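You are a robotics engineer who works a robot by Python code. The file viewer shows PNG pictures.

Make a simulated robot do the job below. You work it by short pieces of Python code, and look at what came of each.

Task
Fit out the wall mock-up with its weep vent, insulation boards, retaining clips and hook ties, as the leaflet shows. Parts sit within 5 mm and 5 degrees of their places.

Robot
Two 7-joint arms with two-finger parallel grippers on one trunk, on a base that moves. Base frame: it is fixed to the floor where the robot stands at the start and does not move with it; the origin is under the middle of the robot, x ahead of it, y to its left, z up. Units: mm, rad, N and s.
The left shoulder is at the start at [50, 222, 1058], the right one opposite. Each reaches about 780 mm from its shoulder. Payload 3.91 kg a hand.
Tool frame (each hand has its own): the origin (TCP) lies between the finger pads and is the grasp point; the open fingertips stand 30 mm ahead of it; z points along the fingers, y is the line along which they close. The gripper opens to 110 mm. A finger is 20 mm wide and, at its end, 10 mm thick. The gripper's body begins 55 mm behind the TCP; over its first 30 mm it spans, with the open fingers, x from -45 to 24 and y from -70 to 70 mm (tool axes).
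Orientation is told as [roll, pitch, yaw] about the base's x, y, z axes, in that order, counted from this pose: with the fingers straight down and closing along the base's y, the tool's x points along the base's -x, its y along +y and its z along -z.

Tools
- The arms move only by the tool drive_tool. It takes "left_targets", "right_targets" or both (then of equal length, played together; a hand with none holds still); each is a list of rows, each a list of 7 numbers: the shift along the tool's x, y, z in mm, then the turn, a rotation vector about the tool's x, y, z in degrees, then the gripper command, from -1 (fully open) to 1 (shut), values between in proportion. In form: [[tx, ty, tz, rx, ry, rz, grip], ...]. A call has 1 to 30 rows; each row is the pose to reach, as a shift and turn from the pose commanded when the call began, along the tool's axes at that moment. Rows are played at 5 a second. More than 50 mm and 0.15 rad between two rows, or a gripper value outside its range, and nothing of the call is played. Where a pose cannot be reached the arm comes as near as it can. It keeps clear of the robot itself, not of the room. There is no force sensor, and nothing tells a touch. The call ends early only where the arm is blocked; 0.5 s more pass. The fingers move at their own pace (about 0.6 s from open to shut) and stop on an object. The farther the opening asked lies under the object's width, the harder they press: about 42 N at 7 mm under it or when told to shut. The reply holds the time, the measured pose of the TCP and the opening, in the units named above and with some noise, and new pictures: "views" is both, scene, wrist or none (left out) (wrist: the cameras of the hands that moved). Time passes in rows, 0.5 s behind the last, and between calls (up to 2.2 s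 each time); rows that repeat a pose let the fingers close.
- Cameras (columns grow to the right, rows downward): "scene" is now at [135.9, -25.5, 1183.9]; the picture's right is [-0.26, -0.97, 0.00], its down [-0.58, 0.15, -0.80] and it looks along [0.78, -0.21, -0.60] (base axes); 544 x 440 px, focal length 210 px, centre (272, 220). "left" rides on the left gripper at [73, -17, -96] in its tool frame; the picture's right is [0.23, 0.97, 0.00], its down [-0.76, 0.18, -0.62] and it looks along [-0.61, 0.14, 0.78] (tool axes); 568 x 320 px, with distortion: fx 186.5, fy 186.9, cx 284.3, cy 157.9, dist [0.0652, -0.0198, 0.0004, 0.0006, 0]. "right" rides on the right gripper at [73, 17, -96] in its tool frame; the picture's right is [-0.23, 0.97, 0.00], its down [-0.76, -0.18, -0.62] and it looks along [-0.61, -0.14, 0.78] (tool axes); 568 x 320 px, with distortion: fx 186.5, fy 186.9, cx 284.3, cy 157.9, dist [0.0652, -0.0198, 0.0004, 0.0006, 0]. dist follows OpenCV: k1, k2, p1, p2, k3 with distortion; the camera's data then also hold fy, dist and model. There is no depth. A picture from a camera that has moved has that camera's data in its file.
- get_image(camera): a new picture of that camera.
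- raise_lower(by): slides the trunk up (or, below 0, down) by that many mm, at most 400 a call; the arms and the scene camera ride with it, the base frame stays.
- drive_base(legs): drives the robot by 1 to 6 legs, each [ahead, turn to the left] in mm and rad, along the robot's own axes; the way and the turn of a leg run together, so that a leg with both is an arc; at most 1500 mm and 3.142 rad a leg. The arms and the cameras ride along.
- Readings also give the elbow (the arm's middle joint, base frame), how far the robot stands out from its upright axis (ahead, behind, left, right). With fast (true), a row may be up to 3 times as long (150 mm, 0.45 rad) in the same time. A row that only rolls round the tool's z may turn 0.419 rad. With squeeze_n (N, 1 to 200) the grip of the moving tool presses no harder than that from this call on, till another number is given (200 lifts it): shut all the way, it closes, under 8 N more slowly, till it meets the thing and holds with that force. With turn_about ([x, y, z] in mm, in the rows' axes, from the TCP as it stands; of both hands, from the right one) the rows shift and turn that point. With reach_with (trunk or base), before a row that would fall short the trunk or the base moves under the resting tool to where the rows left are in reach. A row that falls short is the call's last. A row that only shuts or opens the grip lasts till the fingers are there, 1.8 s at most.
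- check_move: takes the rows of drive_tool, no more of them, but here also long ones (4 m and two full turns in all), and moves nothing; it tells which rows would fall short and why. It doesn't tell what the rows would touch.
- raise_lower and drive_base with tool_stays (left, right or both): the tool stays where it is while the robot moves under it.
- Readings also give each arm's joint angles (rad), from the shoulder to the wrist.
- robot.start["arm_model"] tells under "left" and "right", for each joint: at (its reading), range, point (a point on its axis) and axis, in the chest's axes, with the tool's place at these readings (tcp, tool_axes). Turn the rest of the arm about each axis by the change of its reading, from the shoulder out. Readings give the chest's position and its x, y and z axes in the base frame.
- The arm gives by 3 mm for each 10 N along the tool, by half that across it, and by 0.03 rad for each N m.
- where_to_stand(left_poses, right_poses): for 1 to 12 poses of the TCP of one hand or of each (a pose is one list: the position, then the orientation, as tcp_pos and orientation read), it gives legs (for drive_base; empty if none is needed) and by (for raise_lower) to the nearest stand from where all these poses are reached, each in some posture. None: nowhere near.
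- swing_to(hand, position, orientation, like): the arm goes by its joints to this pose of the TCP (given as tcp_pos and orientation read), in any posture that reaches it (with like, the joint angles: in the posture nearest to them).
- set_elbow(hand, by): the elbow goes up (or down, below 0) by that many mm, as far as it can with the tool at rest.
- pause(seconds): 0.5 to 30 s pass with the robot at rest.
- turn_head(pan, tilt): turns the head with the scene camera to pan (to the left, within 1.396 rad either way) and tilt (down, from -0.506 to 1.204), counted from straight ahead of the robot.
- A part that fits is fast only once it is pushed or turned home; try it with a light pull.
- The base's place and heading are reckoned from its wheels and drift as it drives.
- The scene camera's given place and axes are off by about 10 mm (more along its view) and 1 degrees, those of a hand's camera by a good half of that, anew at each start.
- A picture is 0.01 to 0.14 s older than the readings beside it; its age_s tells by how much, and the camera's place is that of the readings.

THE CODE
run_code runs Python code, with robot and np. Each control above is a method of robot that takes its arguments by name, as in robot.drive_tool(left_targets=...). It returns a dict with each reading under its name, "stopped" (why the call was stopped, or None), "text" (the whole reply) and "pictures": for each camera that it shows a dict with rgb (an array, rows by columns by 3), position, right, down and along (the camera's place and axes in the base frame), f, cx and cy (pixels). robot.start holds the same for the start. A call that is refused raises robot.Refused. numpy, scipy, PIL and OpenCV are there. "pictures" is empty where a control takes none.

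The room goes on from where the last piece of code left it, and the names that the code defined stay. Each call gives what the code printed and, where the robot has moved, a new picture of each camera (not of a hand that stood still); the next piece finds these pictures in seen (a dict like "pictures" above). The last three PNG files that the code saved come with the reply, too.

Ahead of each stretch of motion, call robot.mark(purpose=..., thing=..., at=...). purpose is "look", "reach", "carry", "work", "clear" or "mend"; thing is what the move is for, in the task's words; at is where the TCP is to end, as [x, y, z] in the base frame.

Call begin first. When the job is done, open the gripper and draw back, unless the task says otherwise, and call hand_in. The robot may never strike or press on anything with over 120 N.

Request:
begin()

```text
The code runs in /workdir/runs/start0.
time: 0.0
left_tcp_pos: [454.5, 95.9, 1111.1]
left_orientation: [0.0, 0.0, 0.001]
left_width: 110.1
left_joint angles: [1.972, 0.368, -1.346, 1.309, 1.866, -2.011, 1.051]
left_elbow: [311.0, 311.3, 1174.8]
right_tcp_pos: [344.1, -299.9, 1181.6]
right_orientation: [0.001, -0.001, -0.001]
right_width: 109.9
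right_joint angles: [-0.176, 2.356, 0.705, 1.597, -0.74, 1.874, -2.618]
right_elbow: [105.2, -422.9, 1272.4]
trunk travel left (down, up): [-300.0, 182.0]
robot x, y, heading: [-2.2, 1.4, -0.001]
stands out: [502.0, 293.0, 380.0, 498.0]
chest position: [0.7, 0.8, 1056.7]
chest axes: [[1.0, 0.0, 0.0], [0.0, 1.0, 0.0], [0.0, 0.0, 1.0]]
head pan, tilt: [-0.26, 0.639]
at 0 s; pictures: scene, right, left
```

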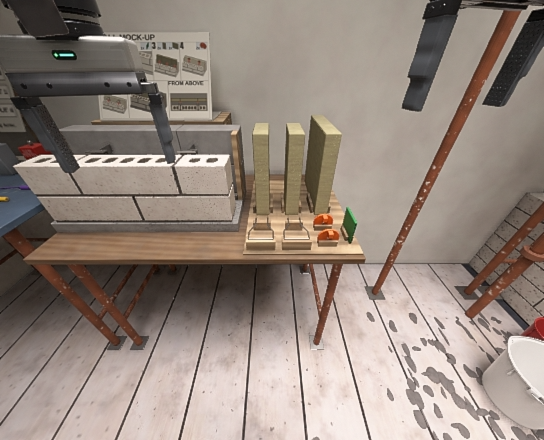

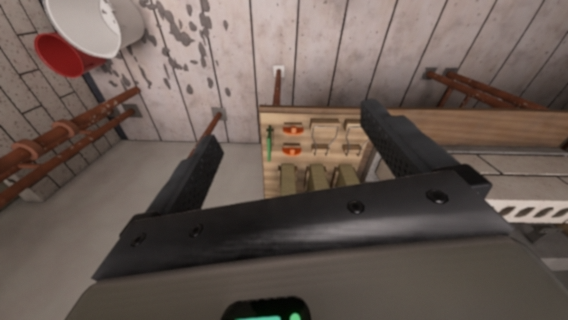

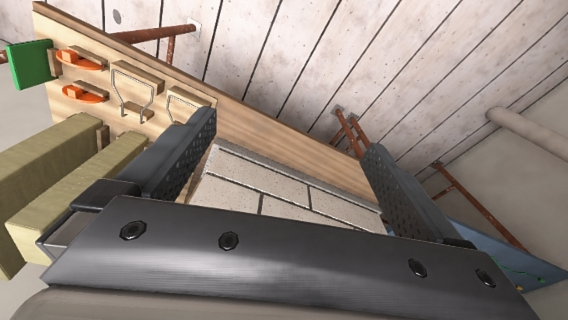

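```python
import numpy as np, cv2, os, json
from PIL import Image
print(os.getcwd(), os.listdir('.'))
s=robot.start
for k,v in s.items():
    if k not in('pictures','text'): print(k, v)
for c,p in s['pictures'].items():
    print(c,{k:v for k,v in p.items() if k!='rgb'})
def save(p,name,box=None,sc=3):
    im=Image.fromarray(np.asarray(p['rgb'] if isinstance(p,dict) else p).astype(np.uint8))
    if box: im=im.crop(box)
    im=im.resize((int(im.width*sc),int(im.height*sc)),Image.BICUBIC)
    im.save(name)
save(s['pictures']['scene'],'a.png',(0,0,400,300),3)
save(s['pictures']['scene'],'b.png',(90,25,230,130),8)
```

```text
/workdir/runs/start0 ['now.json', '.link', '.new', '.mark', '.shown', 'printed.txt', 'pics']
stopped None
time 0.0
left_tcp_pos [454.5, 95.9, 1111.1]
left_orientation [0.0, 0.0, 0.001]
left_width 110.1
left_joint angles [1.972, 0.368, -1.346, 1.309, 1.866, -2.011, 1.051]
left_elbow [311.0, 311.3, 1174.8]
right_tcp_pos [344.1, -299.9, 1181.6]
right_orientation [0.001, -0.001, -0.001]
right_width 109.9
right_joint angles [-0.176, 2.356, 0.705, 1.597, -0.74, 1.874, -2.618]
right_elbow [105.2, -422.9, 1272.4]
trunk travel left (down, up) [-300.0, 182.0]
robot x, y, heading [-2.2, 1.4, -0.001]
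stands out [502.0, 293.0, 380.0, 498.0]
chest position [0.7, 0.8, 1056.7]
chest axes [[1.0, 0.0, 0.0], [0.0, 1.0, 0.0], [0.0, 0.0, 1.0]]
head pan, tilt [-0.26, 0.639]
arm_model {'left': {'at': [1.97187, 0.36792, -1.34582, 1.3083, 1.86576, -2.0101, 1.04999], 'range': [[-1.15192, 2.96706], [-0.40143, 2.56563], [-2.56563, 2.56563], [0.03491, 2.51327], [-2.86234, 2.86234], [-2.00713, 2.00713], [-3.00197, 3.00197]], 'point': [[50.0, 157.8, 0.0], [50.0, 222.2, 0.0], [126.7, 254.4, 32.5], [310.4, 311.1, 115.2], [367.2, 250.4, 159.7], [455.5, 96.7, 242.9], [455.5, 96.7, 187.9]], 'axis': [[0.0, -1.0, 0.0], [-0.3904, 0.0, 0.9207], [-0.859, -0.3597, -0.3642], [0.4544, -0.2082, -0.8661], [-0.4505, 0.7851, -0.4251], [-0.8674, -0.4976, 0.0002], [0.0002, -0.0001, 1.0]], 'slides': [False, False, False, False, False, False, False], 'tcp': [455.4, 96.7, 52.9], 'tool_axes': [[-1.0, 0.0, 0.0002], [0.0, 1.0, 0.0001], [-0.0002, 0.0001, -1.0]]}, 'right': {'at': [-0.1768, 2.35637, 0.70529, 1.5968, -0.74054, 1.87448, -2.61887], 'range': [[-1.15192, 2.96706], [-0.40143, 2.56563], [-2.56563, 2.56563], [0.03491, 2.51327], [-2.86234, 2.86234], [-2.00713, 2.00713], [-3.00197, 3.00197]], 'point': [[50.0, -157.8, 0.0], [50.0, -222.2, 0.0], [61.1, -285.4, 62.2], [103.6, -423.5, 213.5], [182.7, -393.4, 255.2], [344.6, -300.1, 313.7], [344.6, -300.1, 258.7]], 'axis': [[0.0, -1.0, 0.0], [-0.9844, 0.0, 0.1759], [0.1244, -0.707, 0.6962], [-0.5435, 0.5385, 0.644], [0.8266, 0.4767, 0.2991], [-0.4996, 0.8663, 0.0002], [0.0, 0.0002, -1.0]], 'slides': [False, False, False, False, False, False, False], 'tcp': [344.6, -300.1, 123.7], 'tool_axes': [[-1.0, -0.0004, 0.0], [-0.0004, 1.0, 0.0002], [0.0, 0.0002, -1.0]]}}
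scene {'position': array([ 135.9,  -25.5, 1183.9]), 'right': array([-0.2574, -0.9663,  0.    ]), 'down': array([-0.5764,  0.1535, -0.8026]), 'along': array([ 0.7755, -0.2066, -0.5965]), 'f': 209.5, 'cx': 272.0, 'cy': 220.0, 'age_s': 0.038}
right {'position': array([ 271.5, -283.6, 1277.3]), 'right': array([2.283e-01, 9.736e-01, 6.000e-04]), 'down': array([ 0.7622, -0.1791,  0.6221]), 'along': array([ 0.6058, -0.1416, -0.7829]), 'f': 186.5, 'cx': 284.3, 'cy': 157.9, 'fy': 186.9, 'dist': array([ 0.0652, -0.0198,  0.0004,  0.0006,  0.    ]), 'model': 'radial', 'age_s': 0.041}
left {'position': array([ 381.8,   81.3, 1204.9]), 'right': array([-2.268e-01,  9.739e-01, -2.000e-04]), 'down': array([0.7608, 0.1774, 0.6242]), 'along': array([ 0.608 ,  0.1415, -0.7813]), 'f': 186.5, 'cx': 284.3, 'cy': 157.9, 'fy': 186.9, 'dist': array([ 0.0652, -0.0198,  0.0004,  0.0006,  0.    ]), 'model': 'radial', 'age_s': 0.032}
at 0 s; pictures: a.png, b.png
```

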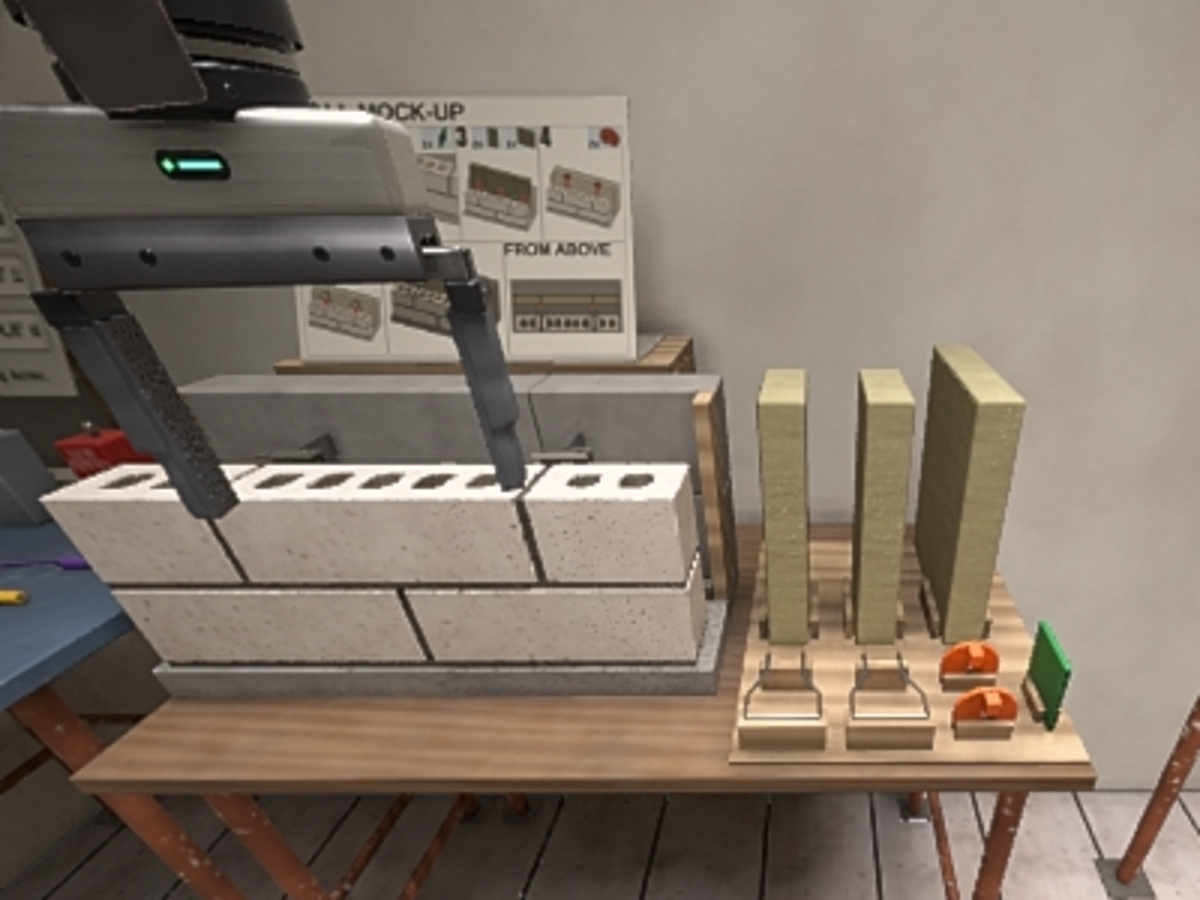

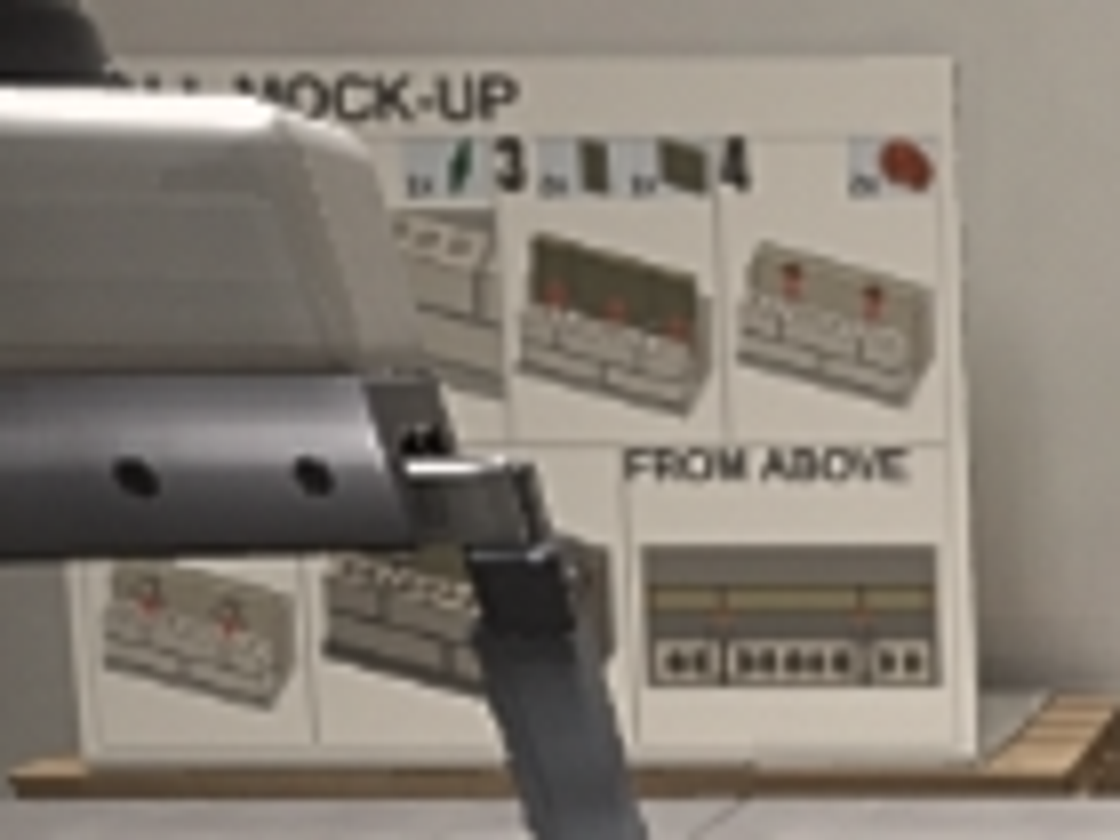

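```python
P0=s['pictures']
save(P0['left'],'a.png',None,2.5)
save(P0['right'],'b.png',(230,80,568,260),4)
save(P0['scene'],'c.png',(230,100,380,270),7)
print(os.listdir('pics'))
print(s['text'])
```

```text
['001_scene.png', '001_right.png', '000_scene.png', '000_left.json', '001_right.json', '000_left.png', '000_scene.json', '000_right.png', '001_left.png', '001_left.json', '001_scene.json', '000_right.json']
time: 0.0
left_tcp_pos: [454.5, 95.9, 1111.1]
left_orientation: [0.0, 0.0, 0.001]
left_width: 110.1
left_joint angles: [1.972, 0.368, -1.346, 1.309, 1.866, -2.011, 1.051]
left_elbow: [311.0, 311.3, 1174.8]
right_tcp_pos: [344.1, -299.9, 1181.6]
right_orientation: [0.001, -0.001, -0.001]
right_width: 109.9
right_joint angles: [-0.176, 2.356, 0.705, 1.597, -0.74, 1.874, -2.618]
right_elbow: [105.2, -422.9, 1272.4]
trunk travel left (down, up): [-300.0, 182.0]
robot x, y, heading: [-2.2, 1.4, -0.001]
stands out: [502.0, 293.0, 380.0, 498.0]
chest position: [0.7, 0.8, 1056.7]
chest axes: [[1.0, 0.0, 0.0], [0.0, 1.0, 0.0], [0.0, 0.0, 1.0]]
head pan, tilt: [-0.26, 0.639]
at 0 s; pictures: a.png, b.png, c.png
```

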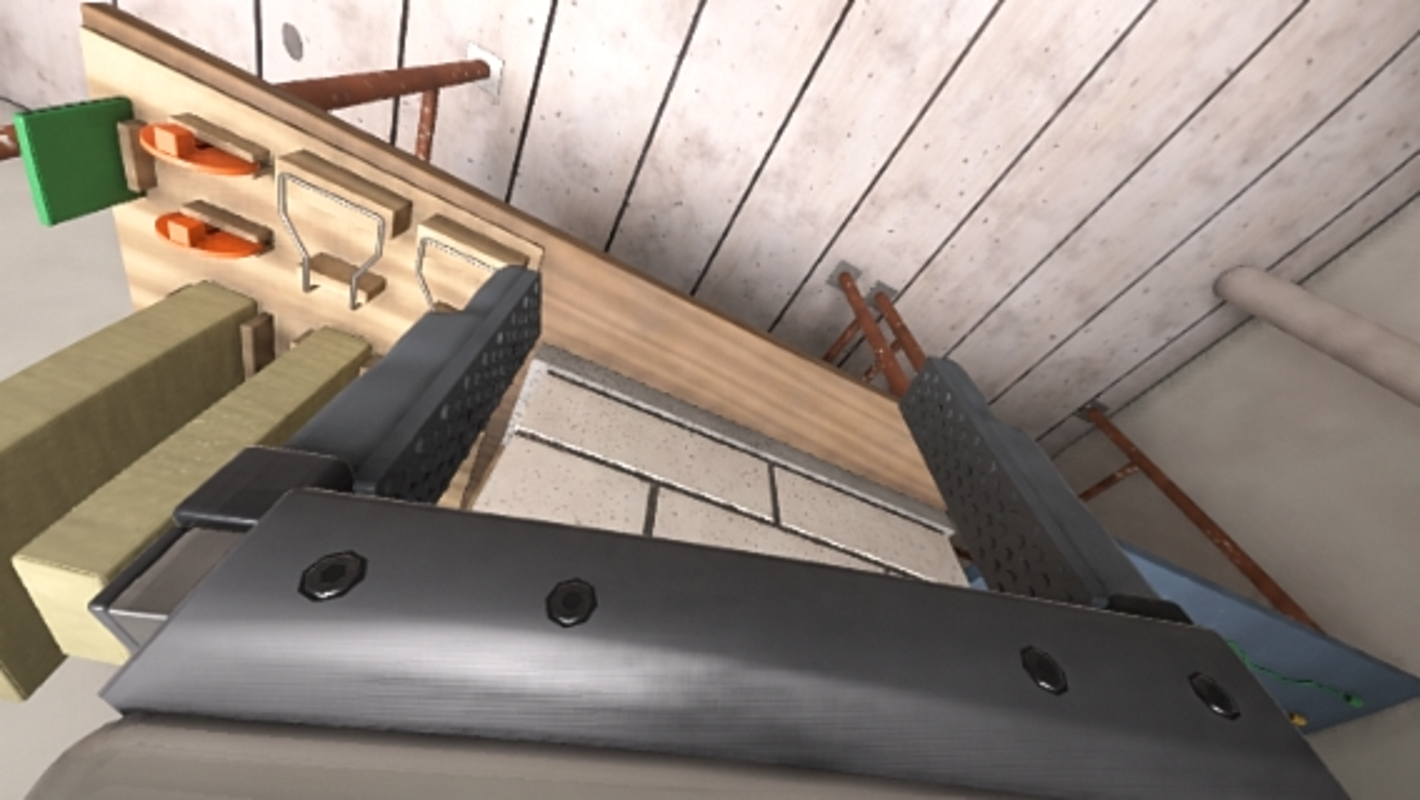

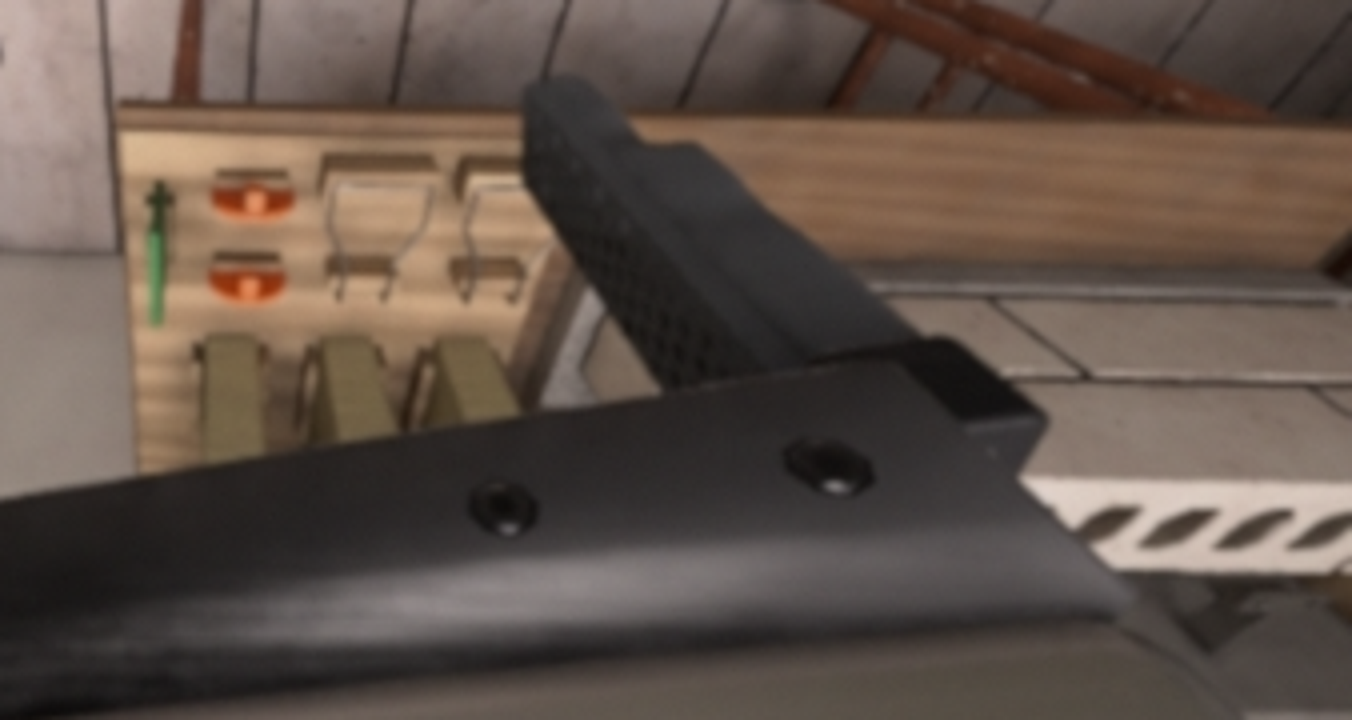

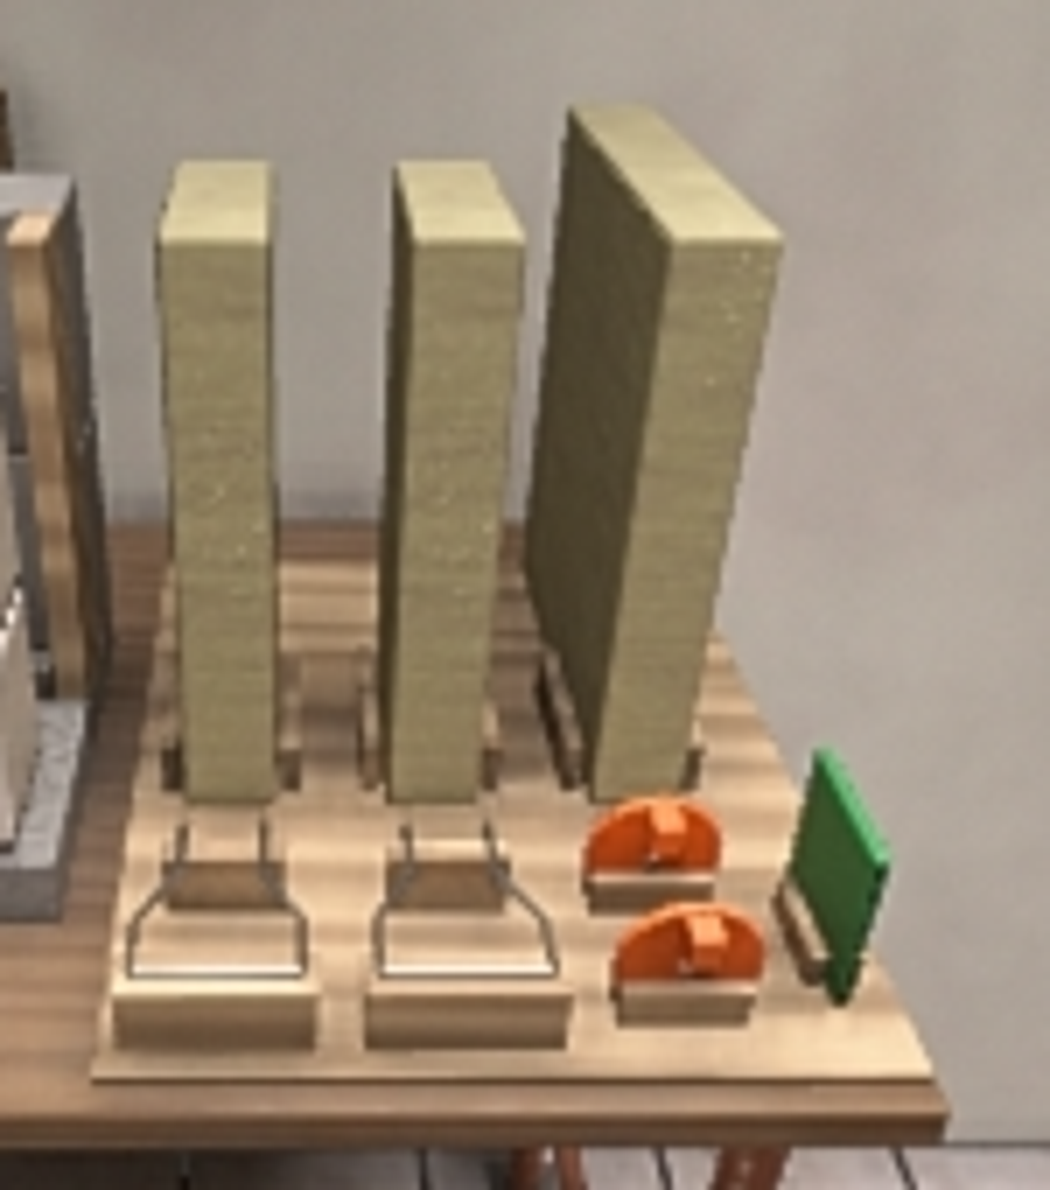

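```python
from scipy.spatial.transform import Rotation as Rot
from scipy.optimize import least_squares
np.set_printoptions(precision=2,suppress=True,linewidth=160)
def camR(p):
    R=np.array([p['right'],p['down'],p['along']],float)
    U,_,Vt=np.linalg.svd(R); return U@Vt
def Kd(p):
    K=np.array([[p['f'],0,p['cx']],[0,p.get('fy',p['f']),p['cy']],[0,0,1.]])
    d=np.array(p.get('dist',np.zeros(5)),float)
    return K,d
def ray(p,uv):
    K,d=Kd(p)
    n=cv2.undistortPointsIter(np.array(uv,float).reshape(1,1,2),K,d,None,None,(3,100,1e-9)).ravel()
    v=camR(p).T@np.array([n[0],n[1],1.]); return np.array(p['position'],float),v/np.linalg.norm(v)
def proj(p,X):
    K,d=Kd(p); X=np.atleast_2d(np.array(X,float))
    c=(X-np.array(p['position']))@camR(p).T
    x=c[:,0]/c[:,2]; y=c[:,1]/c[:,2]; r2=x*x+y*y
    k=1+d[0]*r2+d[1]*r2*r2+d[4]*r2**3
    xd=x*k+2*d[2]*x*y+d[3]*(r2+2*x*x); yd=y*k+d[2]*(r2+2*y*y)+2*d[3]*x*y
    return np.stack([K[0,0]*xd+K[0,2],K[1,1]*yd+K[1,2]],1)
def tri(obs):
    A=np.zeros((3,3));b=np.zeros(3)
    for p,uv in obs:
        o,v=ray(p,uv);M=np.eye(3)-np.outer(v,v);A+=M;b+=M@o
    X=np.linalg.solve(A,b)
    return X,[float(np.linalg.norm(proj(p,X)[0]-uv).round(1)) for p,uv in obs]
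def onz(p,uv,z):
    o,v=ray(p,uv); return o+v*(z-o[2])/v[2]
def px(u,v,box=(0,0),sc=1): return np.array([box[0]+(u+.5)/sc-.5,box[1]+(v+.5)/sc-.5])
S,L,R_=P0['scene'],P0['left'],P0['right']
pts={
'table FR':[(S,px(948,1115,(230,100),7)),(L,px(84,4,sc=2.5)),(R_,px(118,103,(230,80),4))],
'tray FR':[(S,px(935,1078,(230,100),7)),(L,px(83,27,sc=2.5)),(R_,px(120,130,(230,80),4))],
'tray FL':[(S,px(92,1078,(230,100),7)),(L,px(543,247,sc=2.5))],
'vent top front':[(S,px(880,862,(230,100),7)),(L,px(20,113,sc=2.5)),(R_,px(157,235,(230,80),4))],
'vent top back':[(S,px(822,750,(230,100),7)),(L,px(45,224,sc=2.5)),(R_,px(157,324,(230,80),4))],
'clip1 tab':[(S,px(708,922,(230,100),7)),(L,px(168,138,sc=2.5)),(R_,px(254,202,(230,80),4))],
'clip2 tab':[(S,px(670,818,(230,100),7)),(L,px(180,230,sc=2.5)),(R_,px(248,288,(230,80),4))],
'brick joint':[(S,px(402,588,sc=3)),(L,px(777,522,sc=2.5)),(R_,px(1086,376,(230,80),4))],
'brick joint bot':[(S,px(429,660,sc=3)),(L,px(772,464,sc=2.5)),(R_,px(990,298,(230,80),4))],
'board2 top FR':[(S,px(523,240,(230,100),7)),(L,px(14,556,sc=2.5))],
}
for k,o in pts.items(): print(k,*tri(o))
```

```text
table FR [ 494.36 -418.38  698.03] [0.9, 1.8, 1.1]
tray FR [ 512.52 -422.56  702.81] [0.7, 1.3, 0.4]
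tray FL [615.5  -55.57 699.28] [0.5, 0.6]
vent top front [ 556.03 -397.48  800.29] [0.2, 0.7, 0.3]
vent top back [ 643.3  -422.57  799.46] [0.2, 1.1, 0.6]
clip1 tab [ 561.74 -322.58  774.91] [1.0, 1.8, 0.4]
clip2 tab [ 641.69 -344.71  773.37] [0.3, 0.6, 0.2]
brick joint [824.06 262.52 845.4 ] [2.9, 3.7, 2.4]
brick joint bot [827.12 268.89 746.68] [2.3, 2.9, 2.3]
board2 top FR [ 752.81 -292.32 1019.29] [1.6, 4.2]
at 0 s; pictures: none, as the robot has not moved
```

```python
TH=-0.272
def Rz(a): return np.array([[np.cos(a),-np.sin(a),0],[np.sin(a),np.cos(a),0],[0,0,1.]])
def toW(X): return np.array(X)@Rz(TH)
def toB(X): return np.array(X)@Rz(TH).T
def onu(p,uv,u):
    o,v=ray(p,uv);o=toW(o);v=toW(v);return o+v*(u-o[0])/v[0]
for k,o in pts.items(): print(k,toW(tri(o)[0]))
for k,uv in {'legR':(318,344),'legL':(137,343),'legblue':(115,343),'pole':(375,293),'wallfloor':(420,264),'legRback':(305,271),'legLback':(172,270)}.items(): print(k,toW(onz(S,uv,0)))
for k,uv in {'tFL':(24,260),'tFR':(365,259),'tback':(247,175),'slabFL':(56,231),'slabFR':(238,231)}.items(): print(k,toW(onz(S,uv,698)))
for k,uv in {'brickTL':px(42,497,sc=3),'brickTR':px(684,498,sc=3),'brickBL':px(165,661,sc=3),'brickBR':px(695,661,sc=3),'j':px(402,588,sc=3),'jb':px(429,660,sc=3)}.items(): print(k,onu(S,uv,722))
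```

```text
table FR [ 588.58 -270.18  698.03]
tray FR [ 607.2  -269.33  702.81]
tray FL [607.8  111.83 699.28]
vent top front [ 642.37 -233.49  800.29]
vent top back [ 733.18 -234.21  799.46]
clip1 tab [ 627.75 -159.8   774.91]
clip2 tab [ 710.71 -159.64  773.37]
brick joint [723.24 474.26 845.4 ]
brick joint bot [724.47 481.22 746.68]
board2 top FR [ 803.67  -79.32 1019.29]
legR [ 637.21 -224.86    0.  ]
legL [630.97 732.22   0.  ]
legblue [629.61 848.64   0.  ]
pole [ 949.09 -642.98    0.  ]
wallfloor [ 1198.56 -1068.96     0.  ]
legRback [1123.25 -212.09    0.  ]
legLback [1121.17  740.52    0.  ]
tFL [575.09 784.24 698.  ]
tFR [ 591.59 -271.96  698.  ]
tback [1202.39  161.09  698.  ]
slabFL [715.34 803.12 698.  ]
slabFR [723.07 142.25 698.  ]
brickTL [722.   782.14 944.26]
brickTR [722.   148.26 946.25]
brickBL [722.   785.58 742.98]
brickBR [722.   160.48 748.41]
j [722.   465.23 843.61]
jb [722.   471.74 747.16]
at 0 s; pictures: none, as the robot has not moved
```

```python
robot.mark(purpose="look",thing="room under the table",at=[454.5,95.9,1111.1])
r=robot.turn_head(pan=0.0,tilt=1.2)
print(r['text'])
S1=r['pictures']['scene']
save(S1,'a.png',None,2)
```

```text
time: 1.4
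left_tcp_pos: [454.5, 95.9, 1111.1]
left_orientation: [0.0, 0.0, 0.001]
left_width: 110.1
left_joint angles: [1.972, 0.368, -1.346, 1.309, 1.866, -2.011, 1.051]
left_elbow: [311.0, 311.3, 1174.8]
right_tcp_pos: [344.1, -299.8, 1181.6]
right_orientation: [0.001, -0.001, -0.001]
right_width: 109.9
right_joint angles: [-0.176, 2.356, 0.705, 1.597, -0.74, 1.874, -2.618]
right_elbow: [105.2, -422.9, 1272.4]
trunk travel left (down, up): [-300.0, 182.0]
robot x, y, heading: [-2.2, 1.4, -0.001]
stands out: [502.0, 293.0, 380.0, 497.0]
chest position: [0.7, 0.8, 1056.7]
chest axes: [[1.0, 0.0, 0.0], [0.0, 1.0, 0.0], [0.0, 0.0, 1.0]]
head pan, tilt: [0.0, 1.201]
at 1 s; pictures: scene, a.png
```

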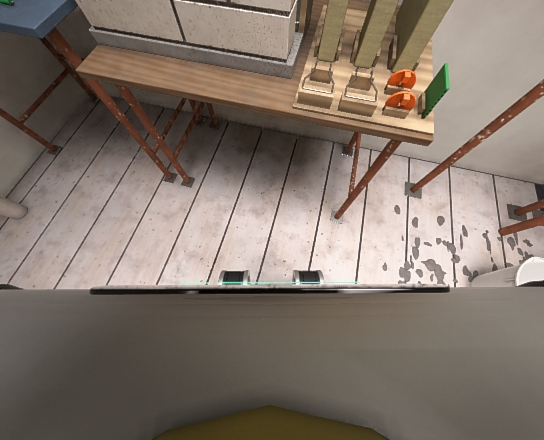

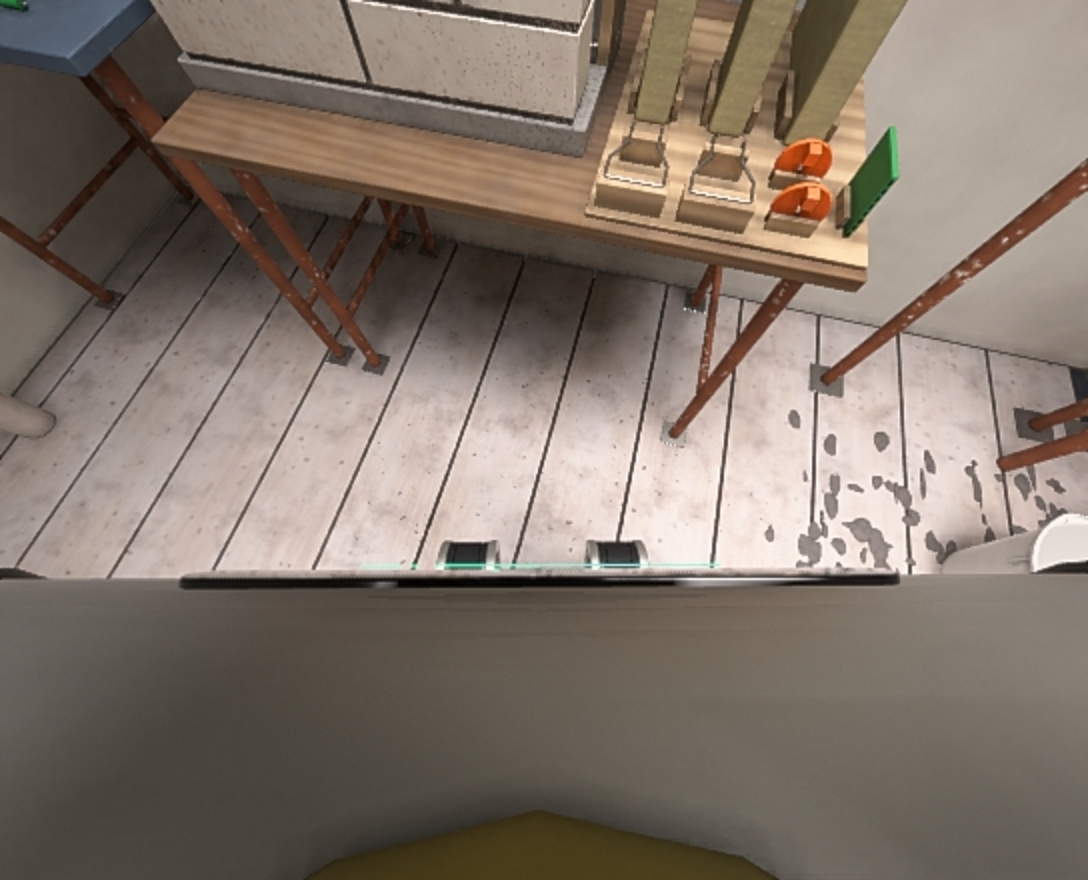

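```python
AM=s['arm_model']
def rotv(ax,a):
    x,y,z=ax;c,s_=np.cos(a),np.sin(a);C=1-c
    return np.array([[c+x*x*C,x*y*C-z*s_,x*z*C+y*s_],[y*x*C+z*s_,c+y*y*C,y*z*C-x*s_],[z*x*C-y*s_,z*y*C+x*s_,c+z*z*C]])
_AM={h:dict(at=np.array(m['at']),rng=np.array(m['range']),pt=np.array(m['point']),ax=np.array([np.array(a)/np.linalg.norm(a) for a in m['axis']]),tcp=np.array(m['tcp']),R=Rot.from_matrix(np.array(m['tool_axes']).T).as_matrix()) for h,m in AM.items()}
def fk(h,q,full=False):
    m=_AM[h];R=np.eye(3);t=np.zeros(3);P=[];A=[]
    for i in range(7):
        P.append(R@m['pt'][i]+t);A.append(R@m['ax'][i])
        Ri=rotv(m['ax'][i],q[i]-m['at'][i]);ti=m['pt'][i]-Ri@m['pt'][i]
        t=R@ti+t;R=R@Ri
    p=R@m['tcp']+t;Rt=R@m['R']
    return (p,Rt,np.array(P),np.array(A)) if full else (p,Rt)
def ik(h,p,Rt,q0,it=80,marg=0.03):
    m=_AM[h];q=np.array(q0,float);lo=m['rng'][:,0]+marg;hi=m['rng'][:,1]-marg
    q=np.clip(q,lo,hi)
    for k in range(it):
        pp,RR,P,A=fk(h,q,True)
        e=np.r_[(p-pp)/300,Rot.from_matrix(Rt@RR.T).as_rotvec()]
        if np.linalg.norm(e)<5e-4: return q,True
        J=np.r_[np.cross(A,pp-P).T/300,A.T]
        w=np.ones(7)
        for _ in range(2):
            Jw=J*w
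            dq=w*(Jw.T@np.linalg.solve(Jw@Jw.T+2e-3*np.eye(6),e))
            b=((q<=lo+1e-6)&(dq<0))|((q>=hi-1e-6)&(dq>0))
            if not b.any(): break
            w[b]=0
        n=np.abs(dq).max()
        if n>0.4: dq*=0.4/n
        q=np.clip(q+dq,lo,hi)
    return q,False
R0=np.diag([-1.,1,-1])
def ori2R(o): return Rot.from_euler('xyz',o).as_matrix()@R0
def R2ori(R): return Rot.from_matrix(R@R0.T).as_euler('xyz')
for h in('left','right'):
    print(h,fk(h,np.zeros(7),True)[2],fk(h,np.zeros(7))[0], fk(h,np.zeros(7))[1])
# more triangulation with the new scene view
print(onz(S1,px(470,542,sc=2),100),onz(S1,px(615,542,sc=2),100),onz(S1,px(640,542,sc=2),100), S1['position'])
for k,uv in {'leafTR_front':px(720,392,sc=3),'leafTR_back':px(720,374,sc=3),'leaflet BL':px(302,360,sc=3),'leaflet BR':px(635,360,sc=3),'leaflet TR':px(628,97,sc=3)}.items():
    print(k,[onu(S,uv,u).round() for u in (930,1020,1100)])
for k,uv in {'b1 front':px(215,240,(230,100),7),'b1 back':px(222,162,(230,100),7),'b3 front':px(725,240,(230,100),7),'b3 back':px(615,107,(230,100),7),'b2 f':px(468,240,(230,100),7)}.items(): print(k,toW(onz(S,uv,1010)))
for k,uv in {'b1 front':px(228,803,(230,100),7),'b3 front':px(640,803,(230,100),7),'b2 f':px(432,803,(230,100),7)}.items(): print(k,toW(onz(S,uv,703)))
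```

```text
left [[  50.    157.8     0.  ]
 [  50.    222.2     0.  ]
 [  49.98  222.28  -89.31]
 [  70.    222.25 -297.63]
 [  50.06  222.35 -389.79]
 [  50.03  222.45 -585.6 ]
 [  50.04  222.47 -640.6 ]] [  49.98  222.47 -775.6 ] [[-1. -0.  0.]
 [-0.  1.  0.]
 [-0.  0. -1.]]
right [[  50.   -157.8     0.  ]
 [  50.   -222.2     0.  ]
 [  49.98 -222.17  -89.37]
 [  69.95 -222.14 -297.62]
 [  49.95 -222.21 -389.83]
 [  50.01 -222.15 -585.63]
 [  50.01 -222.14 -640.63]] [  49.99 -222.16 -775.63] [[-1. -0. -0.]
 [-0.  1.  0.]
 [ 0.  0. -1.]]
[238.99 180.74 100.  ] [ 238.68 -171.26  100.  ] [ 238.63 -231.95  100.  ] [ 101.3   -0.  1137.5]
leafTR_front [array([930., 137., 994.]), array([1020.,  151.,  973.]), array([1100.,  164.,  953.])]
leafTR_back [array([ 930.,  135., 1014.]), array([1020.,  149.,  995.]), array([1100.,  162.,  978.])]
leaflet BL [array([ 930.,  623., 1028.]), array([1020.,  692., 1010.]), array([1100.,  754.,  995.])]
leaflet BR [array([ 930.,  233., 1029.]), array([1020.,  258., 1011.]), array([1100.,  280.,  996.])]
leaflet TR [array([ 930.,  200., 1257.]), array([1020.,  221., 1266.]), array([1100.,  240., 1273.])]
b1 front [ 821.06   56.41 1010.  ]
b1 back [ 976.08   61.47 1010.  ]
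b3 front [ 823.73 -170.51 1010.  ]
b3 back [1129.27 -171.17 1010.  ]
b2 f [ 822.38  -56.16 1010.  ]
b1 front [822.56  59.31 703.  ]
b3 front [ 825.31 -175.8   703.  ]
b2 f [823.92 -57.1  703.  ]
at 1 s; pictures: none, as the robot has not moved
```

```python
import time
def Ry(a): return rotv([0,1,0],a)
def Rx(a): return rotv([1,0,0],a)
d2r=np.pi/180
def hand(yaw=0,tilt=0,flip=False):
    # yaw about z; tilt: fingers lean toward the yawed +x; flip: camera on the far/top side
    R=Rz(yaw*d2r)@Ry(-tilt*d2r)@R0
    return R@Rz(np.pi) if flip else R
rs=np.random.RandomState(0)
def reach(h,base,zc,p,R,n=6):
    bu,bv,hd=base
    Rb=Rz(hd*d2r);pc=Rb.T@(np.array(p,float)-[bu,bv,zc]);Rc=Rb.T@R
    w=pc-190*Rc[:,2];sh=np.array([50,222.2 if h=='left' else -222.2,0])
    D=np.linalg.norm(w-sh)
    if D>580: return None,D
    for k in range(n):
        q0=_AM[h]['at'] if k==0 else rs.uniform(_AM[h]['rng'][:,0],_AM[h]['rng'][:,1])
        q,ok=ik(h,pc,Rc,q0,50)
        if ok: return q,D
    return None,D
def wristD(h,base,zc,p,R):
    bu,bv,hd=base
    sh=np.array([bu,bv,zc])+Rz(hd*d2r)@np.array([50,222.2 if h=='left' else -222.2,0])
    return np.linalg.norm(np.array(p)-190*R[:,2]-sh)
T={'ventG':((655,-234,785),hand(0,45)),'ventP':((690,470,810),hand(0,45)),
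'b1G':((880,58,990),hand(0,20)),'b3G':((955,-172,990),hand(0,20)),
'bLup':((915,690,1270),hand(90,20)),'bL':((915,690,1010),hand(90,20)),'bM':((915,450,1270),hand(90,20)),
'clipG':((628,-160,775),hand(0,0)),'clipP':((880,620,975),hand(0,0)),'clipP20':((880,620,975),hand(0,20)),'tieG':((680,-57,750),hand(0,0)),'tieP':((790,620,960),hand(0,0))}
for h,base in [('left',(380,60,-45)),('left',(380,130,-60)),('left',(380,30,-20)),('right',(380,430,20)),('right',(380,400,45)),('right',(380,250,0)),('left',(380,250,0))]:
    print(h,base,{k:int(wristD(h,base,1239 if p[2]>900 else 1100,p,R)) for k,(p,R) in T.items()})
```

```text
left (380, 60, -45) {'ventG': 456, 'ventP': 328, 'b1G': 281, 'b3G': 480, 'bLup': 598, 'bL': 562, 'bM': 450, 'clipG': 371, 'clipP': 540, 'clipP20': 508, 'tieG': 306, 'tieP': 497}
left (380, 130, -60) {'ventG': 474, 'ventP': 316, 'b1G': 268, 'b3G': 476, 'bLup': 572, 'bL': 534, 'bM': 424, 'clipG': 383, 'clipP': 513, 'clipP20': 482, 'tieG': 311, 'tieP': 472}
left (380, 30, -20) {'ventG': 490, 'ventP': 297, 'b1G': 359, 'b3G': 556, 'bLup': 613, 'bL': 578, 'bM': 490, 'clipG': 423, 'clipP': 553, 'clipP20': 513, 'tieG': 366, 'tieP': 498}
right (380, 430, 20) {'ventG': 505, 'ventP': 284, 'b1G': 367, 'b3G': 568, 'bLup': 602, 'bL': 567, 'bM': 484, 'clipG': 438, 'clipP': 541, 'clipP20': 500, 'tieG': 379, 'tieP': 485}
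right (380, 400, 45) {'ventG': 545, 'ventP': 247, 'b1G': 335, 'b3G': 555, 'bLup': 530, 'bL': 490, 'bM': 415, 'clipG': 461, 'clipP': 465, 'clipP20': 427, 'tieG': 386, 'tieP': 414}
right (380, 250, 0) {'ventG': 330, 'ventP': 485, 'b1G': 392, 'b3G': 506, 'bLup': 797, 'bL': 770, 'bM': 637, 'clipG': 304, 'clipP': 747, 'clipP20': 711, 'tieG': 308, 'tieP': 698}
left (380, 250, 0) {'ventG': 734, 'ventP': 200, 'b1G': 569, 'b3G': 794, 'bLup': 549, 'bL': 511, 'bM': 535, 'clipG': 676, 'clipP': 479, 'clipP20': 421, 'tieG': 606, 'tieP': 399}
at 1 s; pictures: none, as the robot has not moved
```

```python
T={'ventG35':((655,-234,785),hand(0,35),1080),'ventG35f':((655,-234,785),hand(0,35,True),1080),
'ventP':((700,470,810),hand(0,35),1080),'ventPf':((700,470,810),hand(0,35,True),1080),'ventpre':((600,470,810),hand(0,35),1080),
'b1G':((890,58,990),hand(0,25),1239),'b1U':((890,58,1270),hand(0,25),1239),'b3G':((965,-172,990),hand(0,25),1239),'b3U':((940,-172,1060),hand(0,25),1239),
'bLup':((915,690,1270),hand(90,25),1239),'bL':((915,690,1010),hand(90,25),1239),'bM':((915,460,1270),hand(90,25),1239),'bR':((915,230,1270),hand(90,25),1239),
'clipG':((628,-160,775),hand(0,0),1239),'clipP':((880,620,975),hand(0,0),1239),'clipG20':((628,-160,775),hand(0,25),1139),'clipP20':((880,620,975),hand(0,25),1139),'tieG':((680,-57,750),hand(0,0),1239),'tieP':((790,620,960),hand(0,0),1239)}
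for base in [(370,420,30),(350,395,42)]:
    print(base)
    for k,(p,R,zc) in T.items():
        q,D=reach('right',base,zc,p,R,12); print('  ',k,int(D),q)
for k,uv in {'leftwall':px(40,425,sc=2),'leftwall2':px(0,455,sc=2),'blueleg':px(108,298,sc=2),'legL':px(375,363,sc=2),'legblue':px(340,354,sc=2),'legR':px(673,432,sc=2)}.items(): print(k,toW(onz(S1,uv,0)))
```

```text
(370, 420, 30)
   ventG35 506 [ 2.76  2.54 -0.98  1.2  -2.49  1.81  1.81]
   ventG35f 506 [ 1.41  2.49 -2.23  1.2   2.83 -0.73  1.62]
   ventP 254 [-0.31 -0.3  -0.59  2.38 -0.92 -1.71  0.56]
   ventPf 254 [-0.35 -0.37 -0.57  2.38 -0.95 -1.65 -2.63]
   ventpre 247 [-0.47 -0.16 -1.    2.41 -1.14 -1.82  0.85]
   b1G 353 [-0.51  0.72  0.96  1.98 -2.27  1.59 -2.97]
   b1U 400 [ 1.12  2.03 -0.62  1.78 -1.42  1.64 -2.75]
   b3G 562 [ 1.04  1.7  -1.65  0.72 -0.76  0.88  2.45]
   b3U 541 [ 0.95  0.99  1.4   0.93 -0.45 -1.72 -1.16]
   bLup 566 [ 1.66 -0.37  0.5   0.66 -0.2  -1.96 -0.83]
   bL 532 [ 1.11  0.14 -0.79  1.01  0.98 -1.44 -0.46]
   bM 458 [-1.12  2.23  1.6   1.49  2.   -1.57 -0.39]
   bR 452 [ 2.42 -0.03  1.84  1.52  1.01  1.77  0.8 ]
   clipG 505 [-1.11  1.52 -0.81  1.2  -2.31 -0.49 -1.85]
   clipP 516 [ 0.85 -0.37  0.08  1.13 -0.33 -1.97  0.62]
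   clipG20 455 [2.94 1.44 1.08 1.5  1.65 1.06 0.57]
   clipP20 459 [ 1.74  0.31 -1.78  1.48 -1.83  1.49 -1.42]
   tieG 457 [ 0.39  1.59 -2.02  1.49  0.53  0.11  1.56]
   tieP 462 [ 0.94  0.18 -0.97  1.47 -2.27  1.88 -1.64]
(350, 395, 42)
   ventG35 516 [-0.95  0.29  1.85  1.13  1.38 -1.41 -1.13]
   ventG35f 516 [ 1.29  1.86  2.54  1.13  1.68  1.36 -2.3 ]
   ventP 242 [-0.13 -0.04 -0.53  2.43 -0.75 -1.98  0.82]
   ventPf 242 [ 1.32  0.63 -1.88  2.43 -2.38  1.95  2.55]
   ventpre 240 [-0.46 -0.2  -0.86  2.43 -1.16 -1.84  0.89]
   b1G 350 [-0.74  0.59  1.22  2.   -2.22  1.54 -2.97]
   b1U 398 [ 1.45  2.17 -0.81  1.79 -1.52  1.79 -2.76]
   b3G 563 [-0.74  1.09  1.42  0.71  1.13 -1.31 -0.64]
   b3U 542 [-1.12  1.93 -1.64  0.92  1.67  1.32  1.68]
   bLup 552 [ 2.27 -0.26  2.49  0.83  1.03  1.42  2.02]
   bL 516 [ 1.01 -0.34  0.58  1.13 -0.3  -1.72 -1.09]
   bM 445 [-0.3   2.29  0.39  1.55 -0.64  1.23  2.5 ]
   bR 444 [2.24 0.11 1.47 1.56 1.16 1.95 0.65]
   clipG 512 [2.36 1.75 1.72 1.15 1.24 0.68 1.12]
   clipP 501 [ 0.88 -0.37  0.44  1.23 -0.62 -1.95  0.45]
   clipG20 464 [ 1.34  1.72  2.53  1.45 -1.4  -1.19 -2.54]
   clipP20 443 [ 0.81 -0.34  0.06  1.56  2.46  1.98 -2.65]
   tieG 461 [-0.18  0.1   1.74  1.47  0.16 -1.6  -1.  ]
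   tieP 446 [ 0.93  0.42 -0.93  1.55  0.96 -1.85  1.59]
leftwall [ 170.21 1593.98    0.  ]
leftwall2 [  60.01 1640.3     0.  ]
blueleg [ 623.66 1692.44    0.  ]
legL [630.71 727.09   0.  ]
legblue [631.46 847.24   0.  ]
legR [ 648.72 -210.93    0.  ]
at 1 s; pictures: none, as the robot has not moved
```

```python
def arcs(pose,legs):
    x,y,h=pose
    for d,a in legs:
        if abs(a)<1e-6: x+=d*np.cos(h);y+=d*np.sin(h)
        else: x+=d/a*(np.sin(h+a)-np.sin(h));y-=d/a*(np.cos(h+a)-np.cos(h))
        h+=a
    return np.array([x,y,h])
goal=np.r_[toB([365,425,0])[:2],TH+28*d2r]
f=lambda z:(arcs((-2.2,1.4,-0.001),[(z[0],z[1]),(z[0],z[2])])-goal)*[1,1,300]
z=least_squares(f,[290,0.9,-0.6]).x
legs=[[float(z[0]),float(z[1])],[float(z[0]),float(z[2])]];print(legs)
# clearance of the table leg along the way
for t in np.linspace(0,1,6):
    p=arcs((-2.2,1.4,-0.001),[legs[0],(z[0]*t,z[2]*t)]); print((Rz(-p[2])@(toB([631,727,0])-[p[0],p[1],0]))[:2])
robot.mark(purpose="reach",thing="stand in front of the wall mock-up",at=list(map(float,toB([810,330,1360]))))
r=robot.raise_lower(by=175)
r=robot.turn_head(pan=-0.45,tilt=0.62)
r=robot.drive_base(legs=legs)
print(r['text'])
S2=r['pictures']['scene']
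save(S2,'a.png',None,2.5)
```

```text
[[292.12574798295435, 1.0620973647204233], [292.12574798295435, -0.8444051741620111]]
[ 614.77 -303.59]
[ 598.9  -200.86]
[ 566.   -102.26]
[516.98 -10.6 ]
[453.26  71.53]
[376.64 141.77]
time: 14.7
left_tcp_pos: [846.8, 535.3, 1286.1]
left_orientation: [0.001, 0.0, 0.301]
left_width: 110.1
left_joint angles: [1.97, 0.367, -1.34, 1.307, 1.862, -2.014, 1.051]
left_elbow: [642.2, 698.5, 1346.7]
right_tcp_pos: [857.1, 123.5, 1356.6]
right_orientation: [0.0, 0.001, 0.3]
right_width: 109.9
right_joint angles: [-0.18, 2.354, 0.71, 1.595, -0.742, 1.876, -2.618]
right_elbow: [664.4, -63.0, 1446.3]
trunk travel left (down, up): [-475.0, 8.0]
robot x, y, heading: [440.0, 307.6, 0.302]
stands out: [502.0, 293.0, 380.0, 498.0]
chest position: [438.6, 308.0, 1233.2]
chest axes: [[0.9555, 0.2951, 0.0], [-0.2951, 0.9555, 0.0], [0.0, 0.0, 1.0]]
head pan, tilt: [-0.45, 0.62]
stopped in leg 2: the robot was blocked (the scanner: something stands in the base's way); the commanded pose is now the measured one
at 15 s; pictures: scene, right, left, a.png
```

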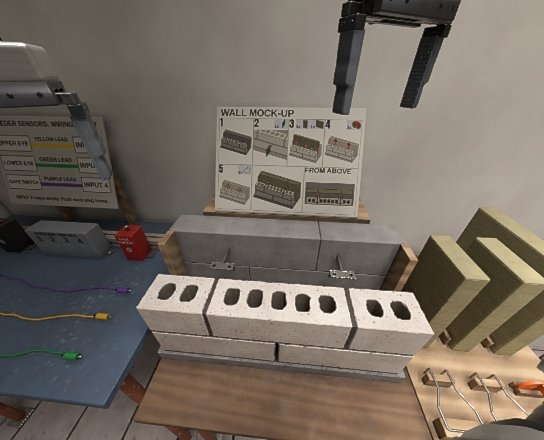

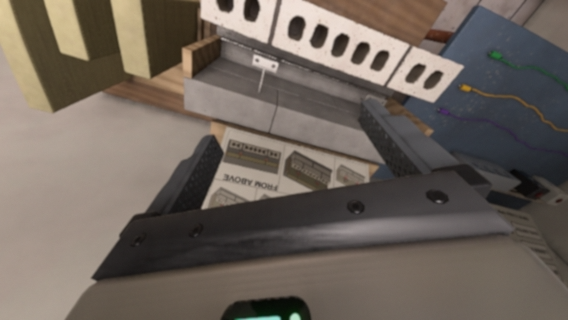

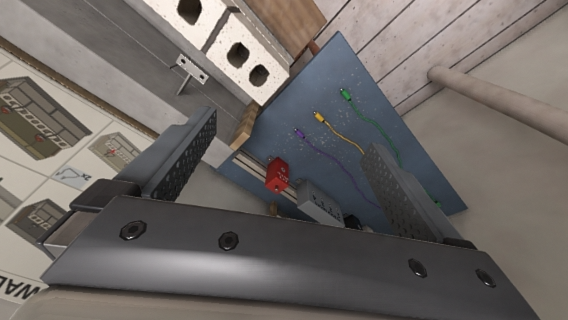

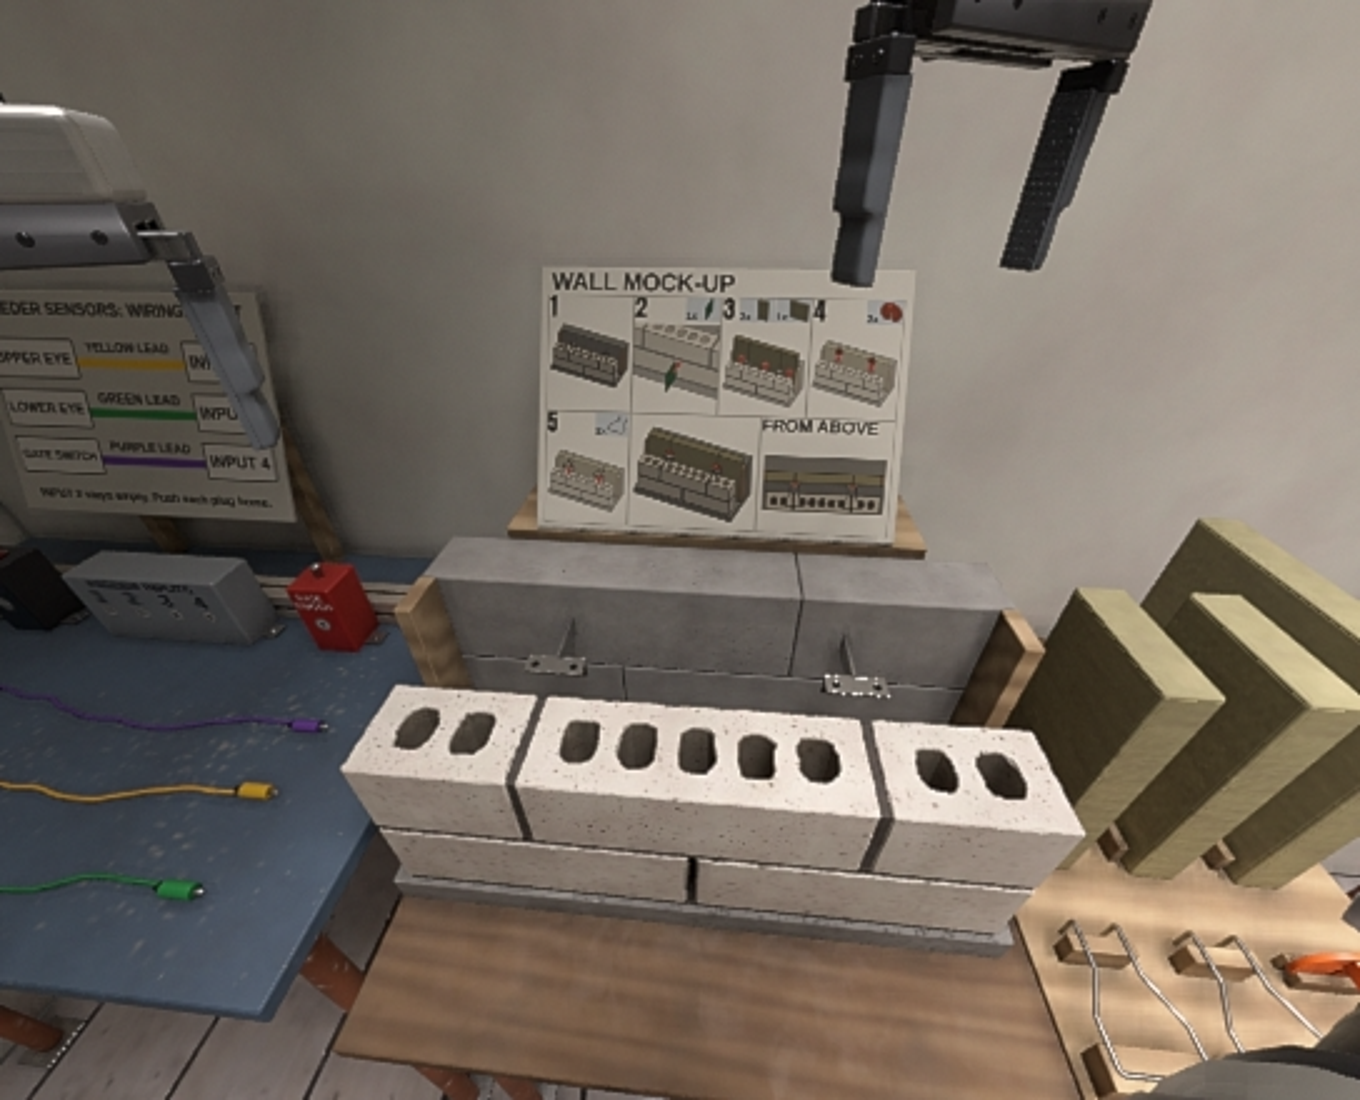

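```python
def grab(cam,n=6):
    ps=[robot.get_image(camera=cam)['pictures'][cam] for _ in range(n)]
    p=dict(ps[-1]);p['rgb']=np.mean([np.asarray(q['rgb'],float) for q in ps],0)
    for k in('position','right','down','along'): p[k]=np.mean([q[k] for q in ps],0)
    return p
def save(p,name,box=None,sc=3,gain=1.0):
    a=np.asarray(p['rgb'] if isinstance(p,dict) else p,np.float32)
    if box: a=a[box[1]:box[3],box[0]:box[2]]
    a=cv2.resize(a,None,fx=sc,fy=sc,interpolation=cv2.INTER_CUBIC)
    Image.fromarray(np.clip(a*gain,0,255).astype(np.uint8)).save(name)
t0=time.time()
rr=robot.get_image(camera='scene');print(rr.keys(),rr.get('time'))
S2=grab('scene');L2=grab('left');R2=grab('right')
print(time.time()-t0, robot.get_image(camera='scene').get('time'))
save(S2,'a.png',(210,100,372,222),9)
save(L2,'b.png',(0,0,290,230),5)
save(R2,'c.png',(170,0,470,210),5)
```

```text
dict_keys(['stopped', 'text', 'taken', 'pictures']) None
6.358567476272583 None
at 15 s; pictures: a.png, b.png, c.png
```

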